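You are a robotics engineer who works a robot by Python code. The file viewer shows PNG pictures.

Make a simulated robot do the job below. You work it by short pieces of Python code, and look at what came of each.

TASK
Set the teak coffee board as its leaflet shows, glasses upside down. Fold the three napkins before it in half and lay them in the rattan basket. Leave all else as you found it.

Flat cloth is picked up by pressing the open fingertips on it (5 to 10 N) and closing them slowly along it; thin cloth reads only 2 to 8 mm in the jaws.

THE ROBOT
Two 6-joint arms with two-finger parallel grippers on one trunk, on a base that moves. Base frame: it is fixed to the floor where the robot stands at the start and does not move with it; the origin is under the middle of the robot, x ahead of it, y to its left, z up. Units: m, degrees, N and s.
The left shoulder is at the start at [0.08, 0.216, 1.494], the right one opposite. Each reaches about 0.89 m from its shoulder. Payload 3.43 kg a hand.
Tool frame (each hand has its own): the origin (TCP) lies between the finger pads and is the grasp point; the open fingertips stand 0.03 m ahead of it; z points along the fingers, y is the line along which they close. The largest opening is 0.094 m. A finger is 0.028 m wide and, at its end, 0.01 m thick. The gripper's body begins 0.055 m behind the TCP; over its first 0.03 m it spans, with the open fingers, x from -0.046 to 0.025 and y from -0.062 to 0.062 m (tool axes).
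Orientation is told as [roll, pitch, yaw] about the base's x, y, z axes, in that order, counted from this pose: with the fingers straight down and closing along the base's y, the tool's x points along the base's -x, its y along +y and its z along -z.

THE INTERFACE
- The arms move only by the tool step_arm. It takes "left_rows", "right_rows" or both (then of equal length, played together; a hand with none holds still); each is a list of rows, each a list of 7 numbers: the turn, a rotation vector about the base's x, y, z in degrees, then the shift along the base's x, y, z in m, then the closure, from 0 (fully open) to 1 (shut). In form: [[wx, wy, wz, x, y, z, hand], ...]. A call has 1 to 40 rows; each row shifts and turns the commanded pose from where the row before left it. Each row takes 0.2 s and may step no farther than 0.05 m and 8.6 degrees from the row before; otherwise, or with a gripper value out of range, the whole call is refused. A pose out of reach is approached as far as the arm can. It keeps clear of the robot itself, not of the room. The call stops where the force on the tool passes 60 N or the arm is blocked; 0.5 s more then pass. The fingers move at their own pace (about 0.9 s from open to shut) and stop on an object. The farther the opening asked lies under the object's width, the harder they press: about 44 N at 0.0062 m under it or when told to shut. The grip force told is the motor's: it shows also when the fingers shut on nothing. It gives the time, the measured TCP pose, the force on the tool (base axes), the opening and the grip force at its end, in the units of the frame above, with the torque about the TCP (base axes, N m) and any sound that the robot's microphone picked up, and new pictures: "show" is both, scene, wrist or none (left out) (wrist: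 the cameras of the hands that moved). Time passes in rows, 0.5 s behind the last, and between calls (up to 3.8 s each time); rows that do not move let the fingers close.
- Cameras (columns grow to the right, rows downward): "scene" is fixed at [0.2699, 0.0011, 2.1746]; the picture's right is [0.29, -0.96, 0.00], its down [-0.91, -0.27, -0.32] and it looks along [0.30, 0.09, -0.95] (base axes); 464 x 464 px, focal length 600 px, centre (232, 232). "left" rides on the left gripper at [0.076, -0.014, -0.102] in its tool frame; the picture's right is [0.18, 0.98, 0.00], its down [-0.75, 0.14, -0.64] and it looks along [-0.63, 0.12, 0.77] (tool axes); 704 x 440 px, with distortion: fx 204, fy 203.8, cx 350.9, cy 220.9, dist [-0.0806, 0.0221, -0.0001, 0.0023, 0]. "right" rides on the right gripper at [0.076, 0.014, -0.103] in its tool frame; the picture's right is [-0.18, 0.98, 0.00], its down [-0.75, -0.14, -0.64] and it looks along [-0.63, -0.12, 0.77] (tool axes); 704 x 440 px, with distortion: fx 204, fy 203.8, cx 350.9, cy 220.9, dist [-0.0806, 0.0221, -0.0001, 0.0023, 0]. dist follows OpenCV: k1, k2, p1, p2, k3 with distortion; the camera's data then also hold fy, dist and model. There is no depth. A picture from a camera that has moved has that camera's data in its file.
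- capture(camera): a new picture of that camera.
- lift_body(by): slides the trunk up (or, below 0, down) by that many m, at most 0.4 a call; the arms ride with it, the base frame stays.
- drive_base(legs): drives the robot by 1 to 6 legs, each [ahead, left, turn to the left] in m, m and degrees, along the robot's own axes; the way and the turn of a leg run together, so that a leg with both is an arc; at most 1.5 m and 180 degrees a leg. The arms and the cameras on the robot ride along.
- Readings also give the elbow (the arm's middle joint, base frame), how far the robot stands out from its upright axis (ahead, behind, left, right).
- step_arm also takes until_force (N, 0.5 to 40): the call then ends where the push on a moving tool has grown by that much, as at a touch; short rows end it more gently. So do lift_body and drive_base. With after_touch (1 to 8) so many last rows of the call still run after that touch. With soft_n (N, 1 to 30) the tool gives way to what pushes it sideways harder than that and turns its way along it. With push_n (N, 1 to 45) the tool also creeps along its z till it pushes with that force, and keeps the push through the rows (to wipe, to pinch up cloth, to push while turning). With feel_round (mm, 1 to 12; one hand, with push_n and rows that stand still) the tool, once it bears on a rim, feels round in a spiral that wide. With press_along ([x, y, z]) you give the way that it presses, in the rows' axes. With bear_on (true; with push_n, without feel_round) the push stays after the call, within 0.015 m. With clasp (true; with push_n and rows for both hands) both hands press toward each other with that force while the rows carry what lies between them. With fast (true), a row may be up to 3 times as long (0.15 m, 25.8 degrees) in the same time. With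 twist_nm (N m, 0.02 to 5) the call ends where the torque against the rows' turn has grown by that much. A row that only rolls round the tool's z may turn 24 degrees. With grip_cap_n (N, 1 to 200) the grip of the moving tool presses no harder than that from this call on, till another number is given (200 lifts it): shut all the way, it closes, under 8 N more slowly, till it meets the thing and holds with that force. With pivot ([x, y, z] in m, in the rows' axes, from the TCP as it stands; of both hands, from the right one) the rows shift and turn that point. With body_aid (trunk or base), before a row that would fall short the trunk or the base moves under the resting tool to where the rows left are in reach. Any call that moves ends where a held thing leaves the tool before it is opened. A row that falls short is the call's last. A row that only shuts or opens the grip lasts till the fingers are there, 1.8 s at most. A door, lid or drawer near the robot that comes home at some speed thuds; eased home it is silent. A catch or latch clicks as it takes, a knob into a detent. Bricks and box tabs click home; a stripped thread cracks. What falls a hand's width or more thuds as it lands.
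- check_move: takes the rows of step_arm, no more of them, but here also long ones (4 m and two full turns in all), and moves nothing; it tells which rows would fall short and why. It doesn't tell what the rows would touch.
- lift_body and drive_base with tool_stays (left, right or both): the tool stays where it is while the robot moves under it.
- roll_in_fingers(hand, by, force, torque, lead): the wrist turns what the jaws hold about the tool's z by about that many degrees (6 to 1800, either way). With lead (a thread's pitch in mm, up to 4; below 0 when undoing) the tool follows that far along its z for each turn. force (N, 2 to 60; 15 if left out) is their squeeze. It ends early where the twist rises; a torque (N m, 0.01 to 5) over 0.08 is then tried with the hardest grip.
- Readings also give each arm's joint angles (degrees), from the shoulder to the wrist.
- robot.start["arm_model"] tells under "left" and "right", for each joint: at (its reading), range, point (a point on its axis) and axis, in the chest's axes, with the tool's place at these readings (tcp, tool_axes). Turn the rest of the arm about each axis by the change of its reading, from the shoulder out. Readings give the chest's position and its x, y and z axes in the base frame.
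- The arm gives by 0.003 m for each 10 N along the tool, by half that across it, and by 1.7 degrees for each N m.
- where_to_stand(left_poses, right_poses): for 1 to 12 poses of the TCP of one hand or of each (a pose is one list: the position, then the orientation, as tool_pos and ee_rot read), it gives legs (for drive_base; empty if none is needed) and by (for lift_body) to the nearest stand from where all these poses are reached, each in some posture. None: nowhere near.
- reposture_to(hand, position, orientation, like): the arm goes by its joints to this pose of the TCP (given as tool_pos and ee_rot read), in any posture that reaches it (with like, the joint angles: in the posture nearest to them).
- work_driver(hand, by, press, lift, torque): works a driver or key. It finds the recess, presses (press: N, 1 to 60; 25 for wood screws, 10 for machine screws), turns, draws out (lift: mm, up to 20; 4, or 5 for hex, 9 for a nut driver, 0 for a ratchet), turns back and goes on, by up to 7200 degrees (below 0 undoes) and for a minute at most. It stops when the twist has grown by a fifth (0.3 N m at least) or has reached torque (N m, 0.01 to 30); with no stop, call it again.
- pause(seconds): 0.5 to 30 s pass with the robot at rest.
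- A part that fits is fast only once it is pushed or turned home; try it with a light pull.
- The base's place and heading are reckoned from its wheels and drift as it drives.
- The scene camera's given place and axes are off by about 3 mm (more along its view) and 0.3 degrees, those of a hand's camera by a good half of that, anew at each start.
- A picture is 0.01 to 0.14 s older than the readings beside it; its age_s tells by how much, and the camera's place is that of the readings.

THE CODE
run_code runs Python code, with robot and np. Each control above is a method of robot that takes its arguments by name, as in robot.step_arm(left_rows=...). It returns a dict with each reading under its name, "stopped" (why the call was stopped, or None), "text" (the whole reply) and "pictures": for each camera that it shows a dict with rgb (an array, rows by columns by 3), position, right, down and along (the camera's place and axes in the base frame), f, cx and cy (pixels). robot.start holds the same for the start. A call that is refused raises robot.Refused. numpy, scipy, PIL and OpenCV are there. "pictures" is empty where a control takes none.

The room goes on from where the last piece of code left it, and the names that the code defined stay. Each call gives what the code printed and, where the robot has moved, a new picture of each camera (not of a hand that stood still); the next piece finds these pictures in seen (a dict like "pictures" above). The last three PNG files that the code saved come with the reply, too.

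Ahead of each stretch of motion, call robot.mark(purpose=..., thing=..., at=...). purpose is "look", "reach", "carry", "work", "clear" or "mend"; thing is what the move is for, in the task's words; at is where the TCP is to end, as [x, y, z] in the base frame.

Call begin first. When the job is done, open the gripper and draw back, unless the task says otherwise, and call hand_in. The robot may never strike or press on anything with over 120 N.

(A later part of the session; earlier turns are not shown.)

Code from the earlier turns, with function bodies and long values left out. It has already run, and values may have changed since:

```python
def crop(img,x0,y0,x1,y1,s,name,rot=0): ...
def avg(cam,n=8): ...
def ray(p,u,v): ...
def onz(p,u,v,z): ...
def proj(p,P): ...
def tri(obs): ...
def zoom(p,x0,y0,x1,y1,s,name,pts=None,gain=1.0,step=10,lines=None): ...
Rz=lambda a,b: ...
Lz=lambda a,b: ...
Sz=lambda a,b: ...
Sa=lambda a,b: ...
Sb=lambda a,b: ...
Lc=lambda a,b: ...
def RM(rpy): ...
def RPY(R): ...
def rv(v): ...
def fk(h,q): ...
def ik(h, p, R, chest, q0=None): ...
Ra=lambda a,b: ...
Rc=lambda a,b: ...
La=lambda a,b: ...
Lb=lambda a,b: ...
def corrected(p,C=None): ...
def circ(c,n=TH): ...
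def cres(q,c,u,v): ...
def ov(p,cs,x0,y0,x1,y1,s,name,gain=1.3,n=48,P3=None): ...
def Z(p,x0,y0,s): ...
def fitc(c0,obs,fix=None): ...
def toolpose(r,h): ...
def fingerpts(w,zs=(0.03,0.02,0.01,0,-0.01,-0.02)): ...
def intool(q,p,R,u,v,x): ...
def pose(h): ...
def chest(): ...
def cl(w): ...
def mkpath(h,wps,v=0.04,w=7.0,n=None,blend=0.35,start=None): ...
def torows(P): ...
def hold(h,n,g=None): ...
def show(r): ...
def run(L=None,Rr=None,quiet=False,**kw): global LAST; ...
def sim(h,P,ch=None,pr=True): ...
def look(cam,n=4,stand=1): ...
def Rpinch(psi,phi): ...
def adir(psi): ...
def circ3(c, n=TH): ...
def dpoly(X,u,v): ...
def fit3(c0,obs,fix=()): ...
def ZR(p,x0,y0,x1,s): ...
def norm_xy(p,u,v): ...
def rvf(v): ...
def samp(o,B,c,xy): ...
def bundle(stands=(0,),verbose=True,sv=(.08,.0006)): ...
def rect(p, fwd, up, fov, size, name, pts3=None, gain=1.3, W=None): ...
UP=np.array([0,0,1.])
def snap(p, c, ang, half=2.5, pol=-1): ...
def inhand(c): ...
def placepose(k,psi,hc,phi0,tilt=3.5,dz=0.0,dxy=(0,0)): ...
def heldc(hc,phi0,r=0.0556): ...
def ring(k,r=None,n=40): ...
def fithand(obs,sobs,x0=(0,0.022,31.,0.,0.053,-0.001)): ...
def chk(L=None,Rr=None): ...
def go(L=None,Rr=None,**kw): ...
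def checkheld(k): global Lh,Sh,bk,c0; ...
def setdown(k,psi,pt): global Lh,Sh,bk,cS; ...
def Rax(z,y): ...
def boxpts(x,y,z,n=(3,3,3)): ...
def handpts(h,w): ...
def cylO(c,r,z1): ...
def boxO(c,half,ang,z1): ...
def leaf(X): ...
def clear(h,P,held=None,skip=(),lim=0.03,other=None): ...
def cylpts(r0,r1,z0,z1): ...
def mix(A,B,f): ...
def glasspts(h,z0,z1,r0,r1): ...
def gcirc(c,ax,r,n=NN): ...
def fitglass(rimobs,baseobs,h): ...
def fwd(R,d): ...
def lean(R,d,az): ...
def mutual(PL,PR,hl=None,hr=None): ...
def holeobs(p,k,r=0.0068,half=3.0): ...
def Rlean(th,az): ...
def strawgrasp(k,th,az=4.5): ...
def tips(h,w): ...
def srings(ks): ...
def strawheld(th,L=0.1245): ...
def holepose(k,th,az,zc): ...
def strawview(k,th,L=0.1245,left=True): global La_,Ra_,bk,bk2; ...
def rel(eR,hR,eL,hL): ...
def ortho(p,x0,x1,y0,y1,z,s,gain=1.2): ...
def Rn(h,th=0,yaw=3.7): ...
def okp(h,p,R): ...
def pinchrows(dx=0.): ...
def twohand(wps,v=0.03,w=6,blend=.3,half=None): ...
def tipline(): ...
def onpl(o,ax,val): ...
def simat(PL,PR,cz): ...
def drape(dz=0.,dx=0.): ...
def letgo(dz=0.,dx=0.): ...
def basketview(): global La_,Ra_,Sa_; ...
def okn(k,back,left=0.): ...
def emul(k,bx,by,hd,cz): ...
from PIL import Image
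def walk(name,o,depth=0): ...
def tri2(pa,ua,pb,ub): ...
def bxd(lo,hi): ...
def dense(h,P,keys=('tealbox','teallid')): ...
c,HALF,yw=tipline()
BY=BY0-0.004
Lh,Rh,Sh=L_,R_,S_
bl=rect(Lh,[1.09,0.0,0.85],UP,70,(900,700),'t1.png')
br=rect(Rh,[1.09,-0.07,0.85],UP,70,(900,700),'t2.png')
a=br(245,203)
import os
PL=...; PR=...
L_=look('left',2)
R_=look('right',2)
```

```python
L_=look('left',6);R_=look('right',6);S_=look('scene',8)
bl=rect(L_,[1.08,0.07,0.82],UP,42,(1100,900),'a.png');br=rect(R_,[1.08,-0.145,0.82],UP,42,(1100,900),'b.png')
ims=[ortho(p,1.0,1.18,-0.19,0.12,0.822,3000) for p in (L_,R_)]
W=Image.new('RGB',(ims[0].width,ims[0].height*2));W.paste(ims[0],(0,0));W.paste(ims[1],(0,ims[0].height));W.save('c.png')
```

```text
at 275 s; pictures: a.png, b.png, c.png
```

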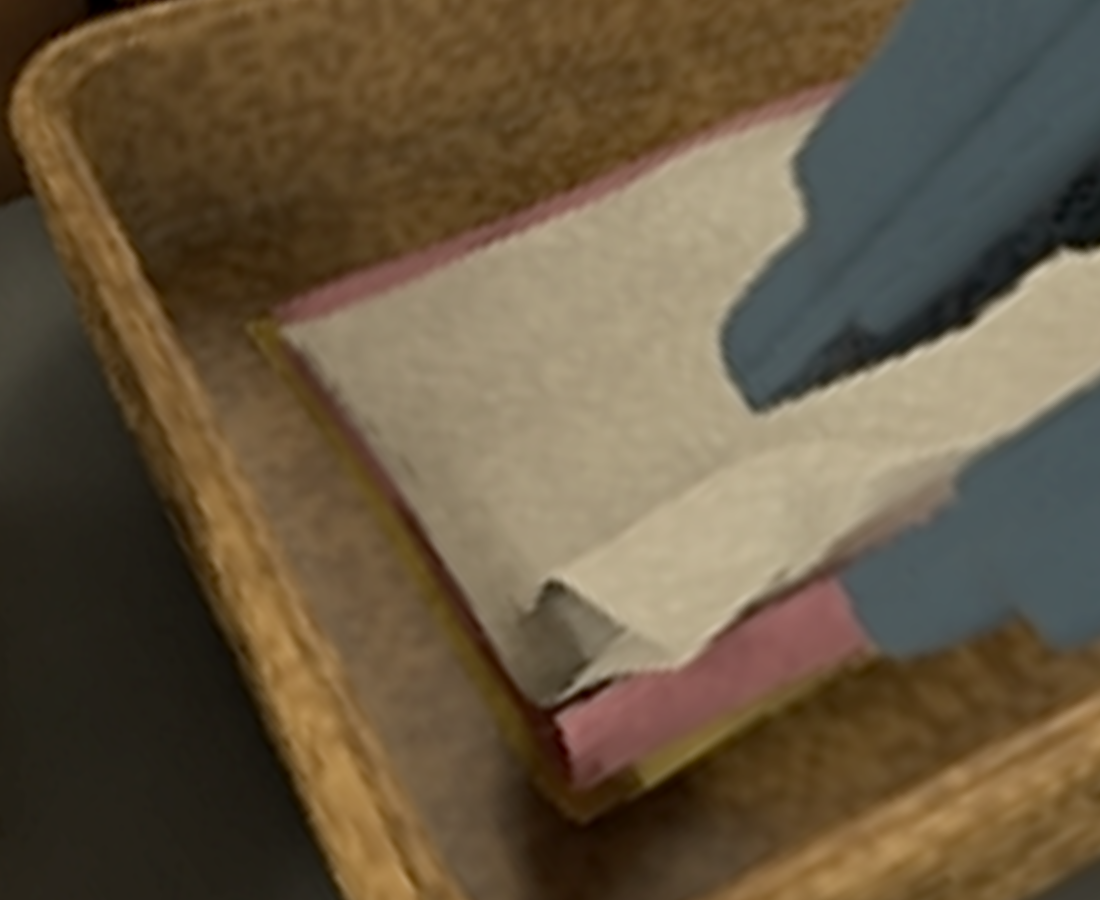

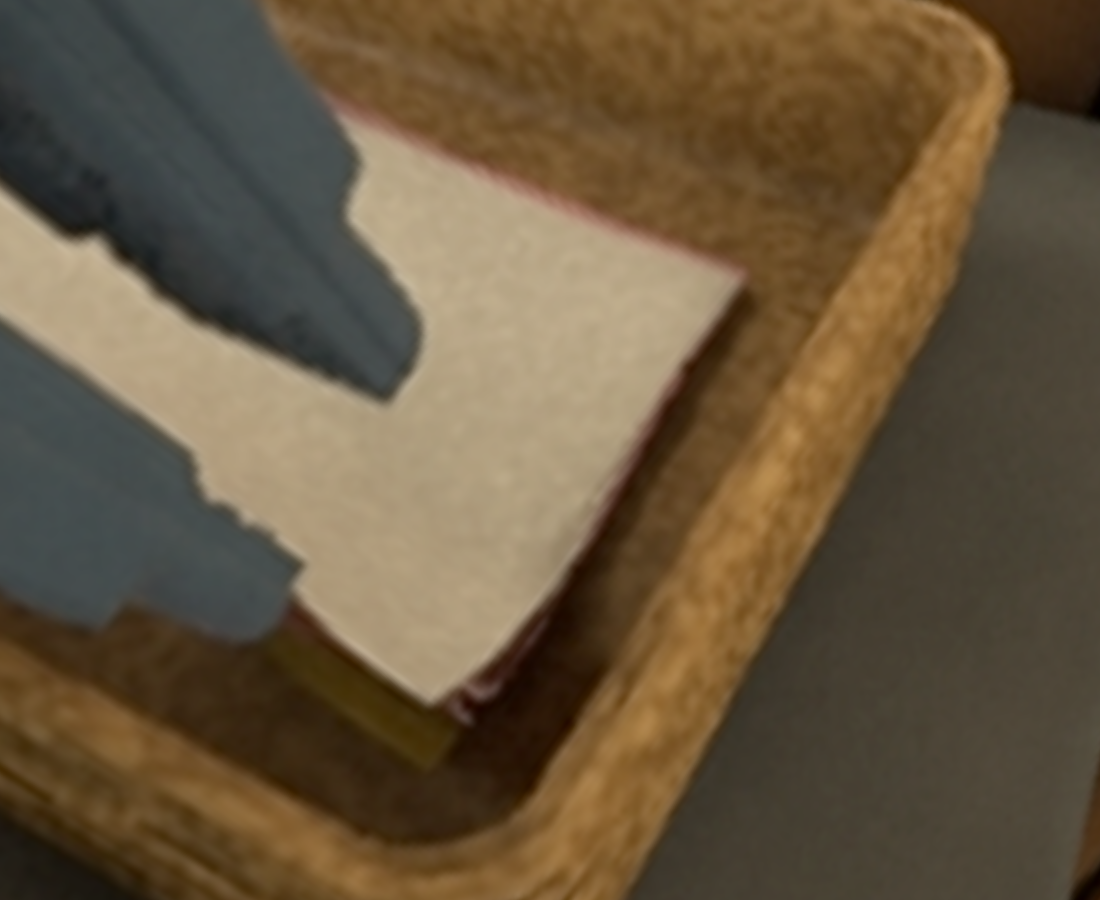

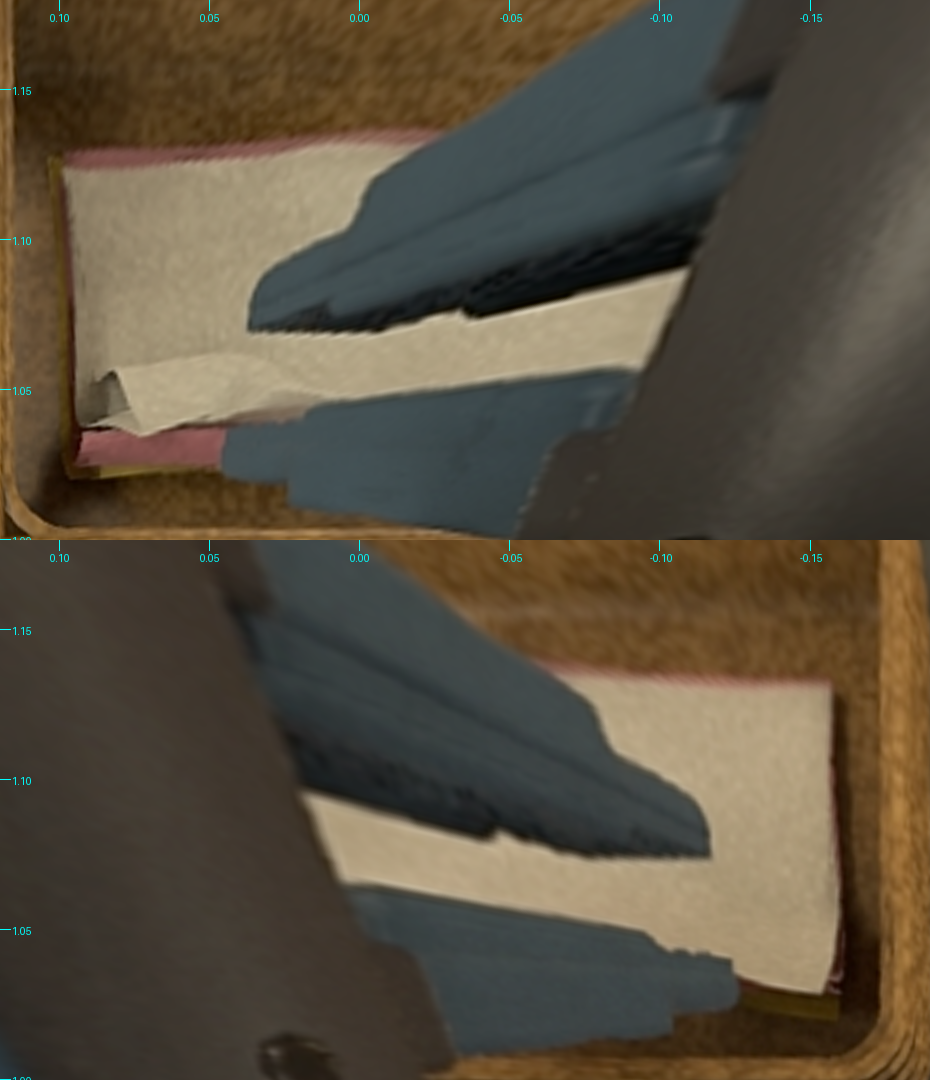

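```python
PL,PR=twohand([([1.005,BY,0.93],0,30,0.45),([0.975,BY-0.01,1.0],0,40,0.0)],v=0.025,half=HALF)
sim('left',PL);sim('right',PR);clear('left',PL,lim=0.05);clear('right',PR,lim=0.05)
robot.mark(purpose="clear",thing="white napkin",at=[float(x) for x in PR[-1][0]])
go(torows(PL),torows(PR))
L2=look('left',6);R2=look('right',6);S2=look('scene',8)
bl2=rect(L2,[1.08,-0.01,0.82],UP,55,(1100,900),'a.png');br2=rect(R2,[1.08,-0.06,0.82],UP,55,(1100,900),'b.png')
ortho(S2,0.96,1.22,-0.22,0.15,0.815,3000).save('c.png')
```

```text
left 7 rows; err 0.0 elbow z 1.019 max dq 7 end q [-34.  39.  88. -21. -92. -63.] min [-34.  39.  56. -21. -92. -63.] max [-28.  48.  88. -11. -82. -62.]
right 7 rows; err 0.0 elbow z 0.974 max dq 6 end q [  9.  28. 109.   6. -97. -96.] min [  7.  28.  80.   2. -97. -96.] max [  9.  35. 109.   6. -91. -96.]
left {'basket': (0.031, 0)}
right {'basket': (0.032, 0)}
left [0.9541, 0.0525, 1.0247] [40.0, 0.0, -90.1] w 0.0941 gf 0.0 F [2.2, 0.4, 1.6] q [-34.2, 39.0, 0.0, 88.4, -21.1, -92.4, -63.6]
right [0.9543, -0.153, 1.0245] [-40.2, -0.1, 90.3] w 0.0941 gf 0.0 F [-0.6, 0.3, -3.4] q [9.6, 27.9, 0.0, 109.2, 6.5, -97.3, -96.7]
t 277.3 chest [0.3026, 0.1357, 1.2765] stopped None
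>> left joints allow a turn about the tool's z of: [100.0, -230.0]
>> right joints allow a turn about the tool's z of: [260.0, -70.0]
at 277 s; pictures: scene, right, left, a.png, b.png, c.png
```

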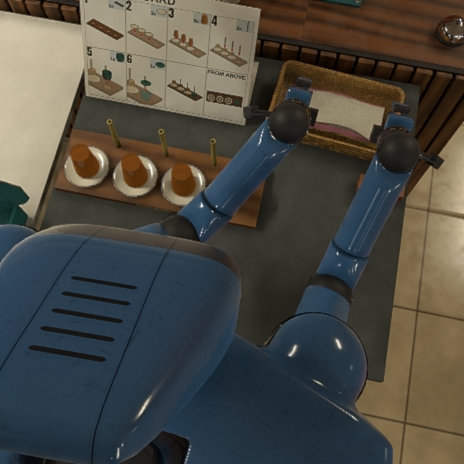

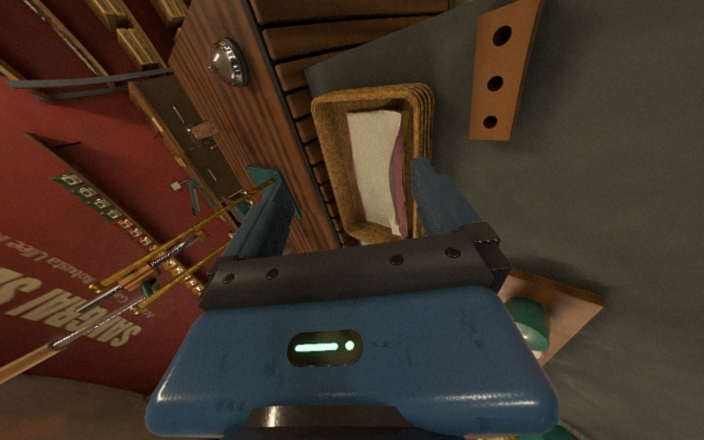

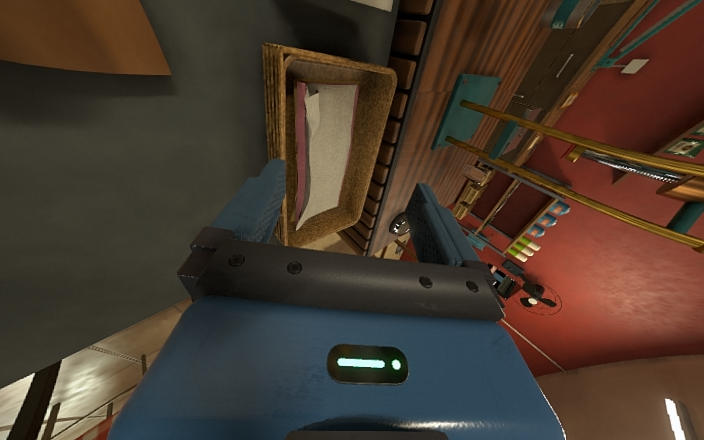

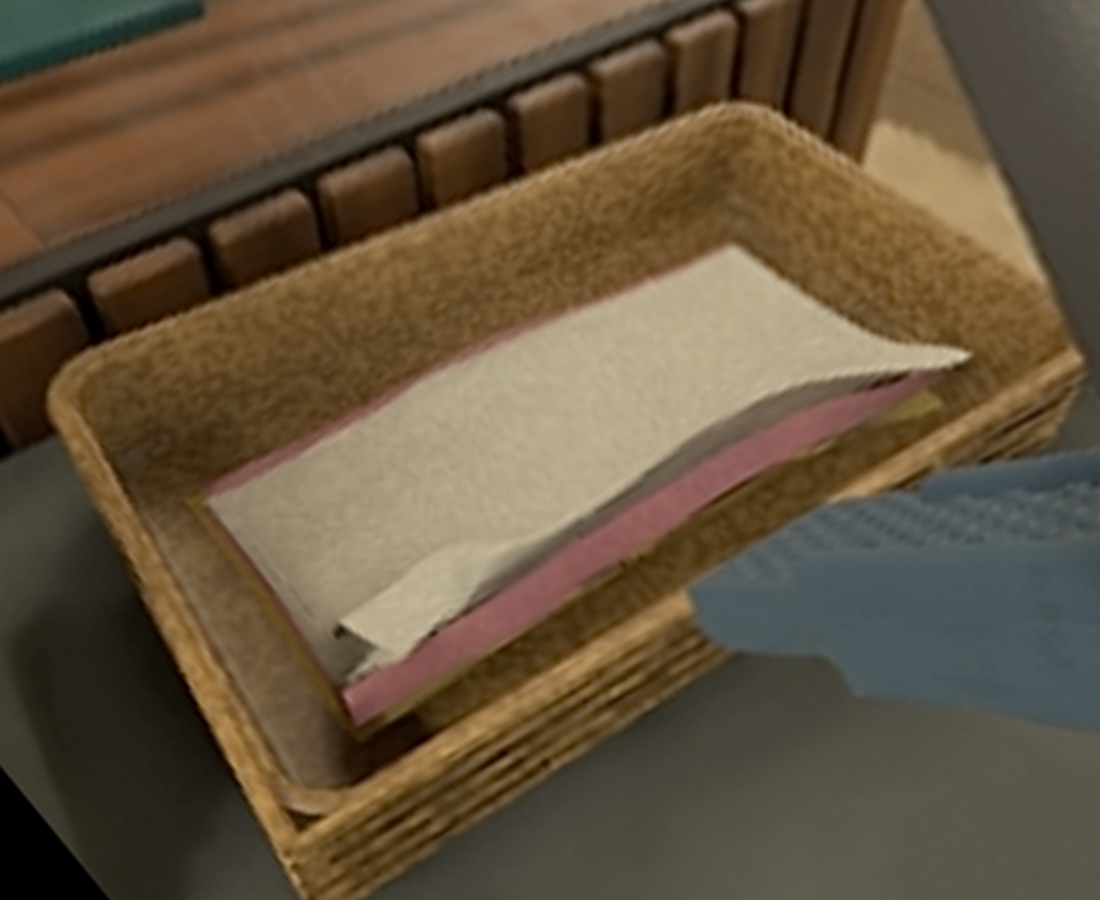

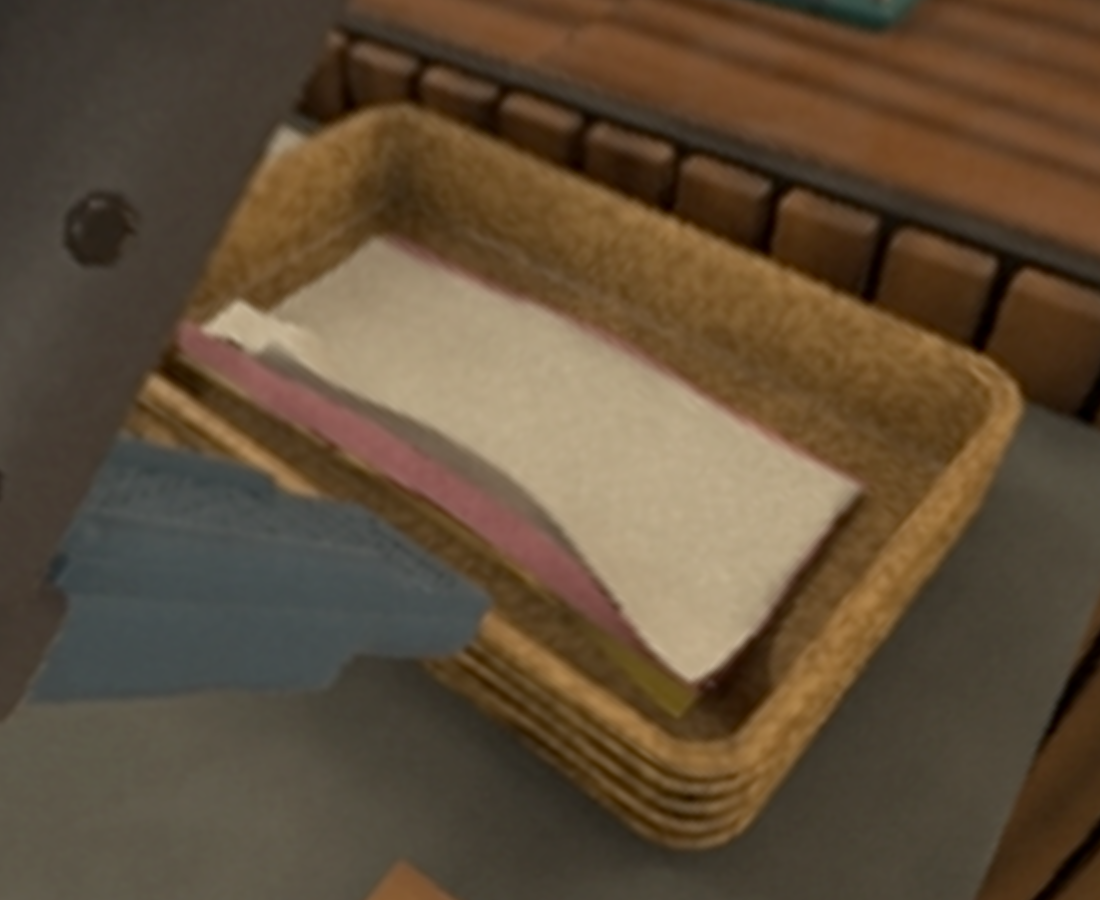

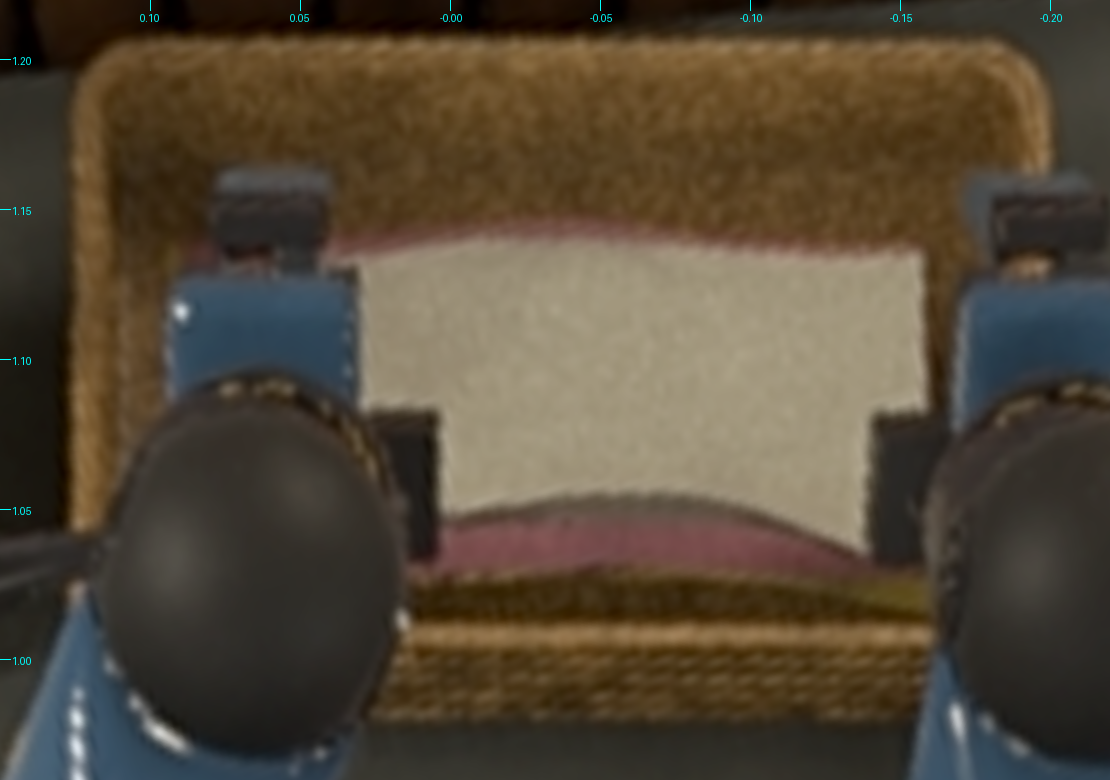

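```python
def T2(ua,ub):
    a=bl2(*ua);b=br2(*ub);return tri2(corrected(L2),(a[1]+.5,a[2]+.5),corrected(R2),(b[1]+.5,b[2]+.5))
for nm,ua,ub in(('near right',(970,355),(697,683)),('far right',(735,245),(861,487)),('far left',(208,497),(380,238)),('wrinkle',(340,624),(239,301)),('pink near left',(345,700),(183,324)),('yellow near right',(943,405),(680,716))):
    print(nm,T2(ua,ub))
# fold crest: intersect the two silhouettes
ca=np.array([(520,545),(560,515),(620,485),(690,435),(770,397),(850,377),(920,368)],float)
cb=np.array([(275,345),(330,380),(400,412),(460,443),(520,483),(560,528),(600,585),(640,640),(690,680)],float)
from scipy.interpolate import interp1d
cbi=interp1d(np.arange(len(cb)),cb,axis=0)(np.linspace(0,len(cb)-1,120))
qa,qs=corrected(L2),corrected(S2)
def proj_s(X): 
    # x as it would show in the scene ortho at z=0.815
    o=qs['position'];return np.round((o+(X-o)*(0.815-o[2])/(X[2]-o[2]))[:2],3)
for ua in ca:
    res=[T2(ua,ub) for ub in cbi];k=int(np.argmin([r[1] for r in res]));print(ua,res[k],proj_s(res[k][0]))
```

```text
near right (array([ 1.026, -0.158,  0.83 ]), 0.0019)
far right (array([ 1.144, -0.152,  0.809]), 0.0019)
far left (array([1.14 , 0.094, 0.809]), 0.002)
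wrinkle (array([1.055, 0.084, 0.829]), 0.0021)
pink near left (array([1.034, 0.093, 0.825]), 0.002)
yellow near right (array([ 1.027, -0.154,  0.805]), 0.0021)
[520. 545.] (array([ 1.132, -0.029,  0.694]), 0.0002) [ 1.062 -0.027]
[560. 515.] (array([1.043, 0.012, 0.838]), 0.0) [1.056 0.012]
[620. 485.] (array([ 1.095, -0.056,  0.756]), 0.0001) [ 1.061 -0.054]
[690. 435.] (array([ 1.033, -0.029,  0.858]), 0.0) [ 1.058 -0.03 ]
[770. 397.] (array([ 1.015, -0.04 ,  0.883]), 0.0) [ 1.054 -0.042]
[850. 377.] (array([ 1.039, -0.11 ,  0.833]), 0.0) [ 1.049 -0.111]
[920. 368.] (array([ 1.029, -0.137,  0.83 ]), 0.0) [ 1.037 -0.139]
at 277 s; pictures: none, as the robot has not moved
```

```python
p,_=pose('right')
robot.mark(purpose="clear",thing="rattan basket",at=[float(p[0]-0.27),float(p[1]),float(p[2])])
LAST=robot.drive_base(legs=[[-0.27,0,0]]);show(LAST)
S3=look('scene',8)
now=Image.fromarray(np.clip(255*(S3['rgb']/255.)**(1/1.2),0,255).astype(np.uint8))
st0=Image.fromarray(np.clip(255*(robot.start['pictures']['scene']['rgb']/255.)**(1/1.2),0,255).astype(np.uint8))
W=Image.new('RGB',(1624,812));W.paste(st0.resize((812,812),Image.LANCZOS),(0,0));W.paste(now.resize((812,812),Image.LANCZOS),(812,0));W.save('a.png')
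now.crop((40,0,290,240)).resize((1125,1080),Image.LANCZOS).save('b.png')
ortho(S3,0.96,1.22,-0.22,0.15,0.815,3000).save('c.png')
```

```text
left [0.6852, 0.0519, 1.023] [39.8, 0.0, -90.1] w 0.0941 gf 0.0 F [2.6, 1.1, 1.1] q [-34.1, 39.1, 0.0, 88.3, -21.1, -92.4, -63.6]
right [0.6854, -0.1538, 1.0228] [-40.0, -0.1, 90.3] w 0.0941 gf 0.1 F [-0.8, 0.6, -4.2] q [9.6, 28.0, 0.0, 109.1, 6.4, -97.3, -96.7]
t 279.3 chest [0.0339, 0.1349, 1.2765] stopped None
at 279 s; pictures: scene, right, left, a.png, b.png, c.png
```

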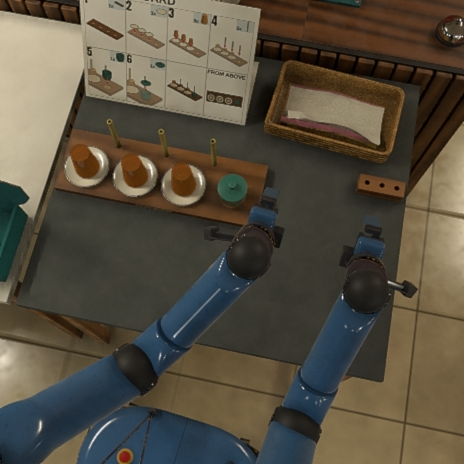

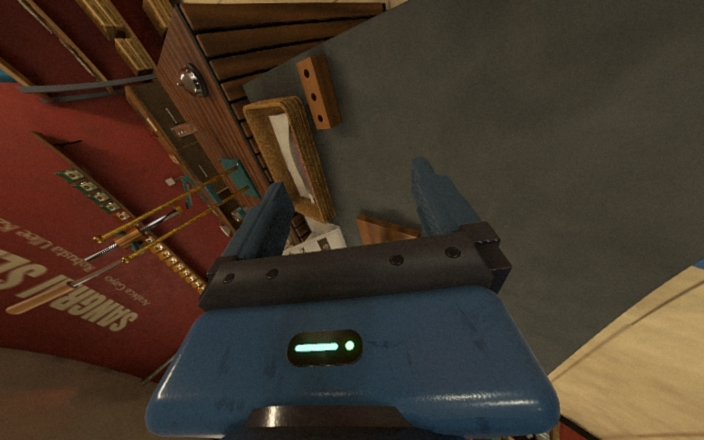

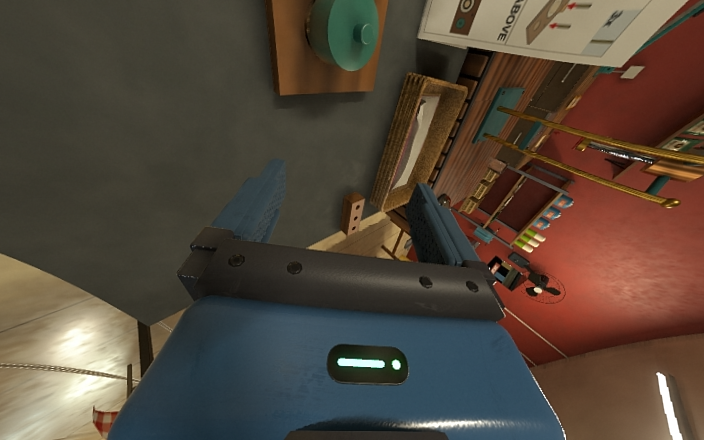

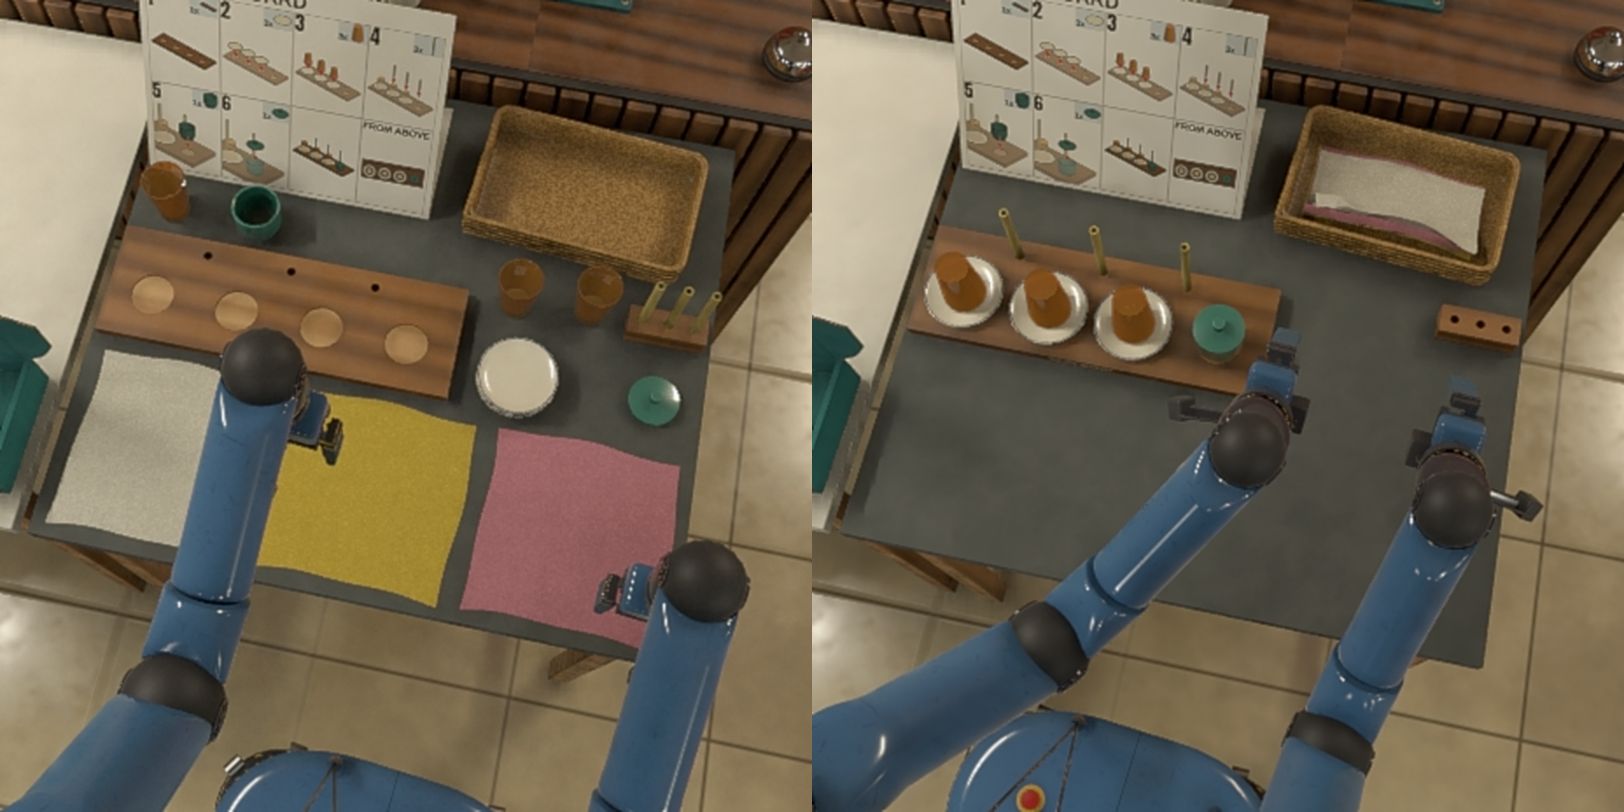

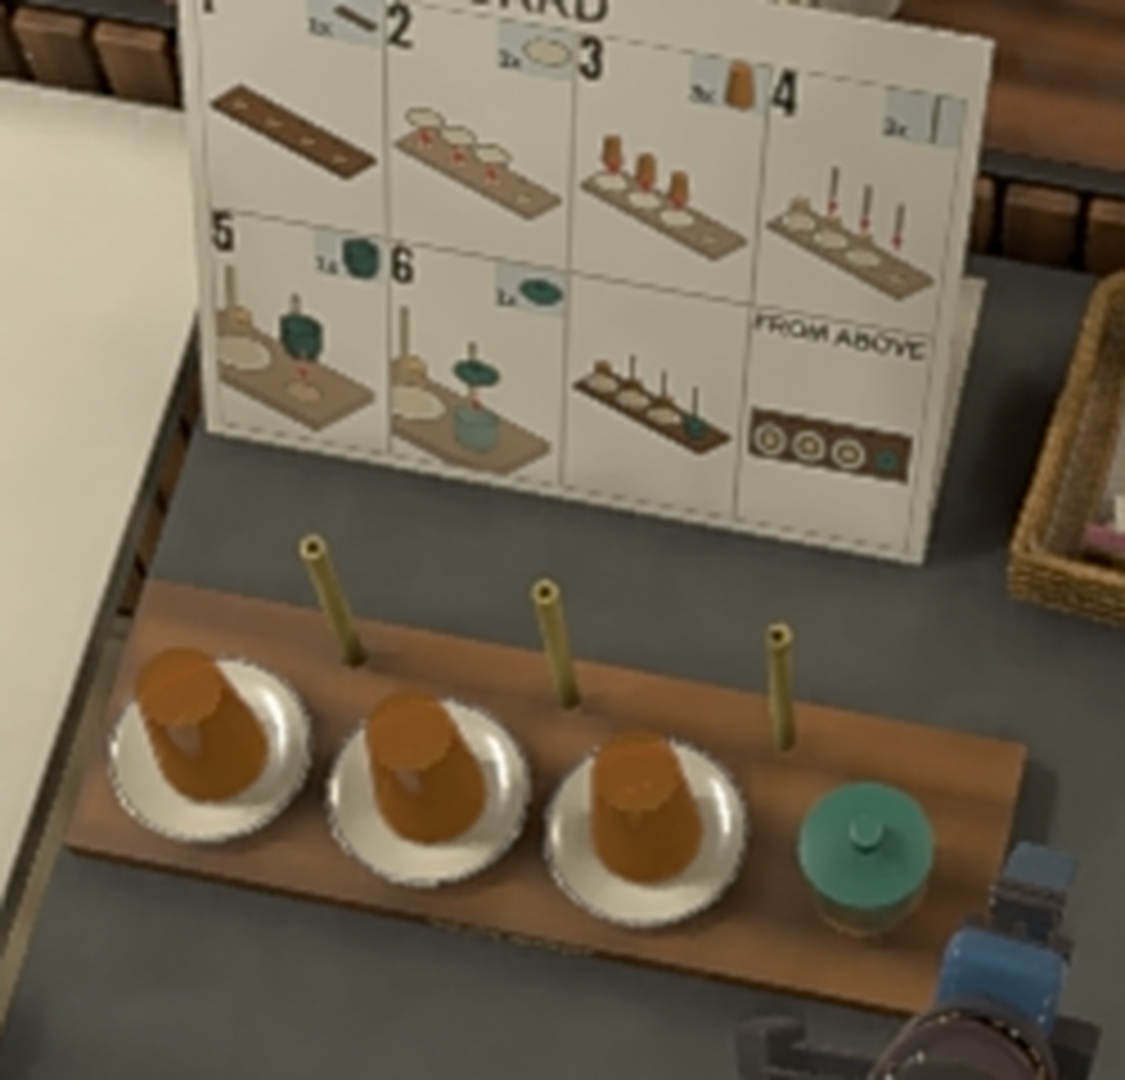

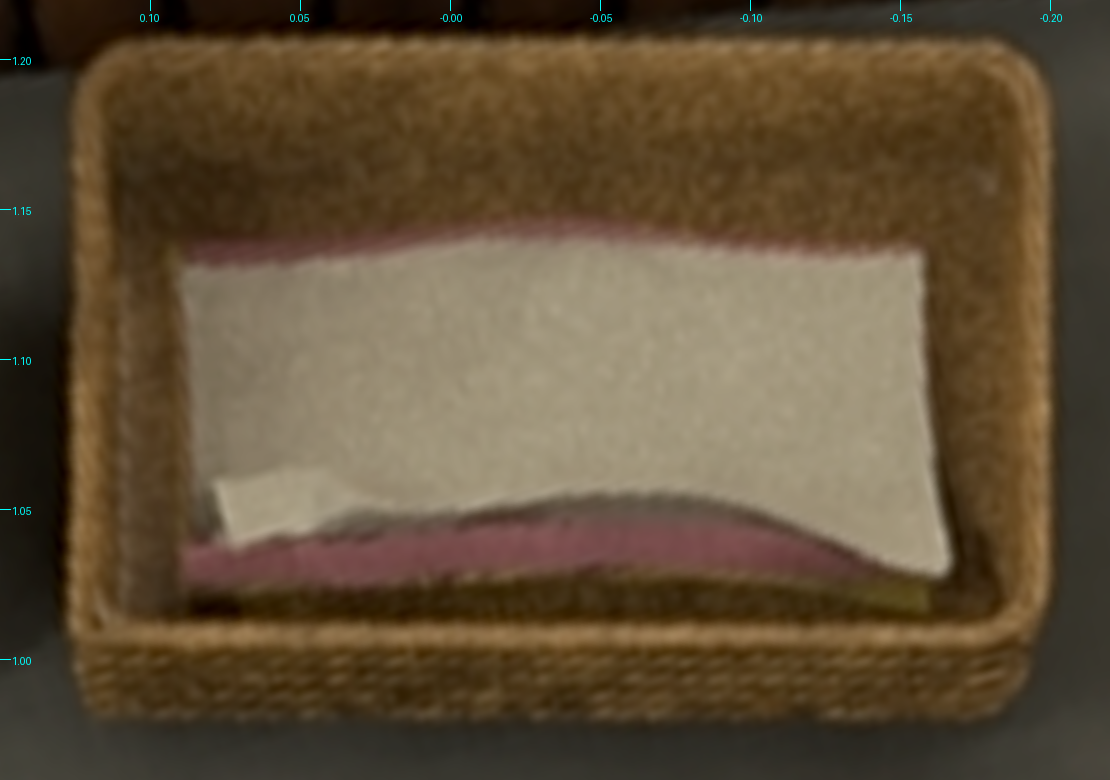

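Request:
hand_in()

```text
Handed in.
```

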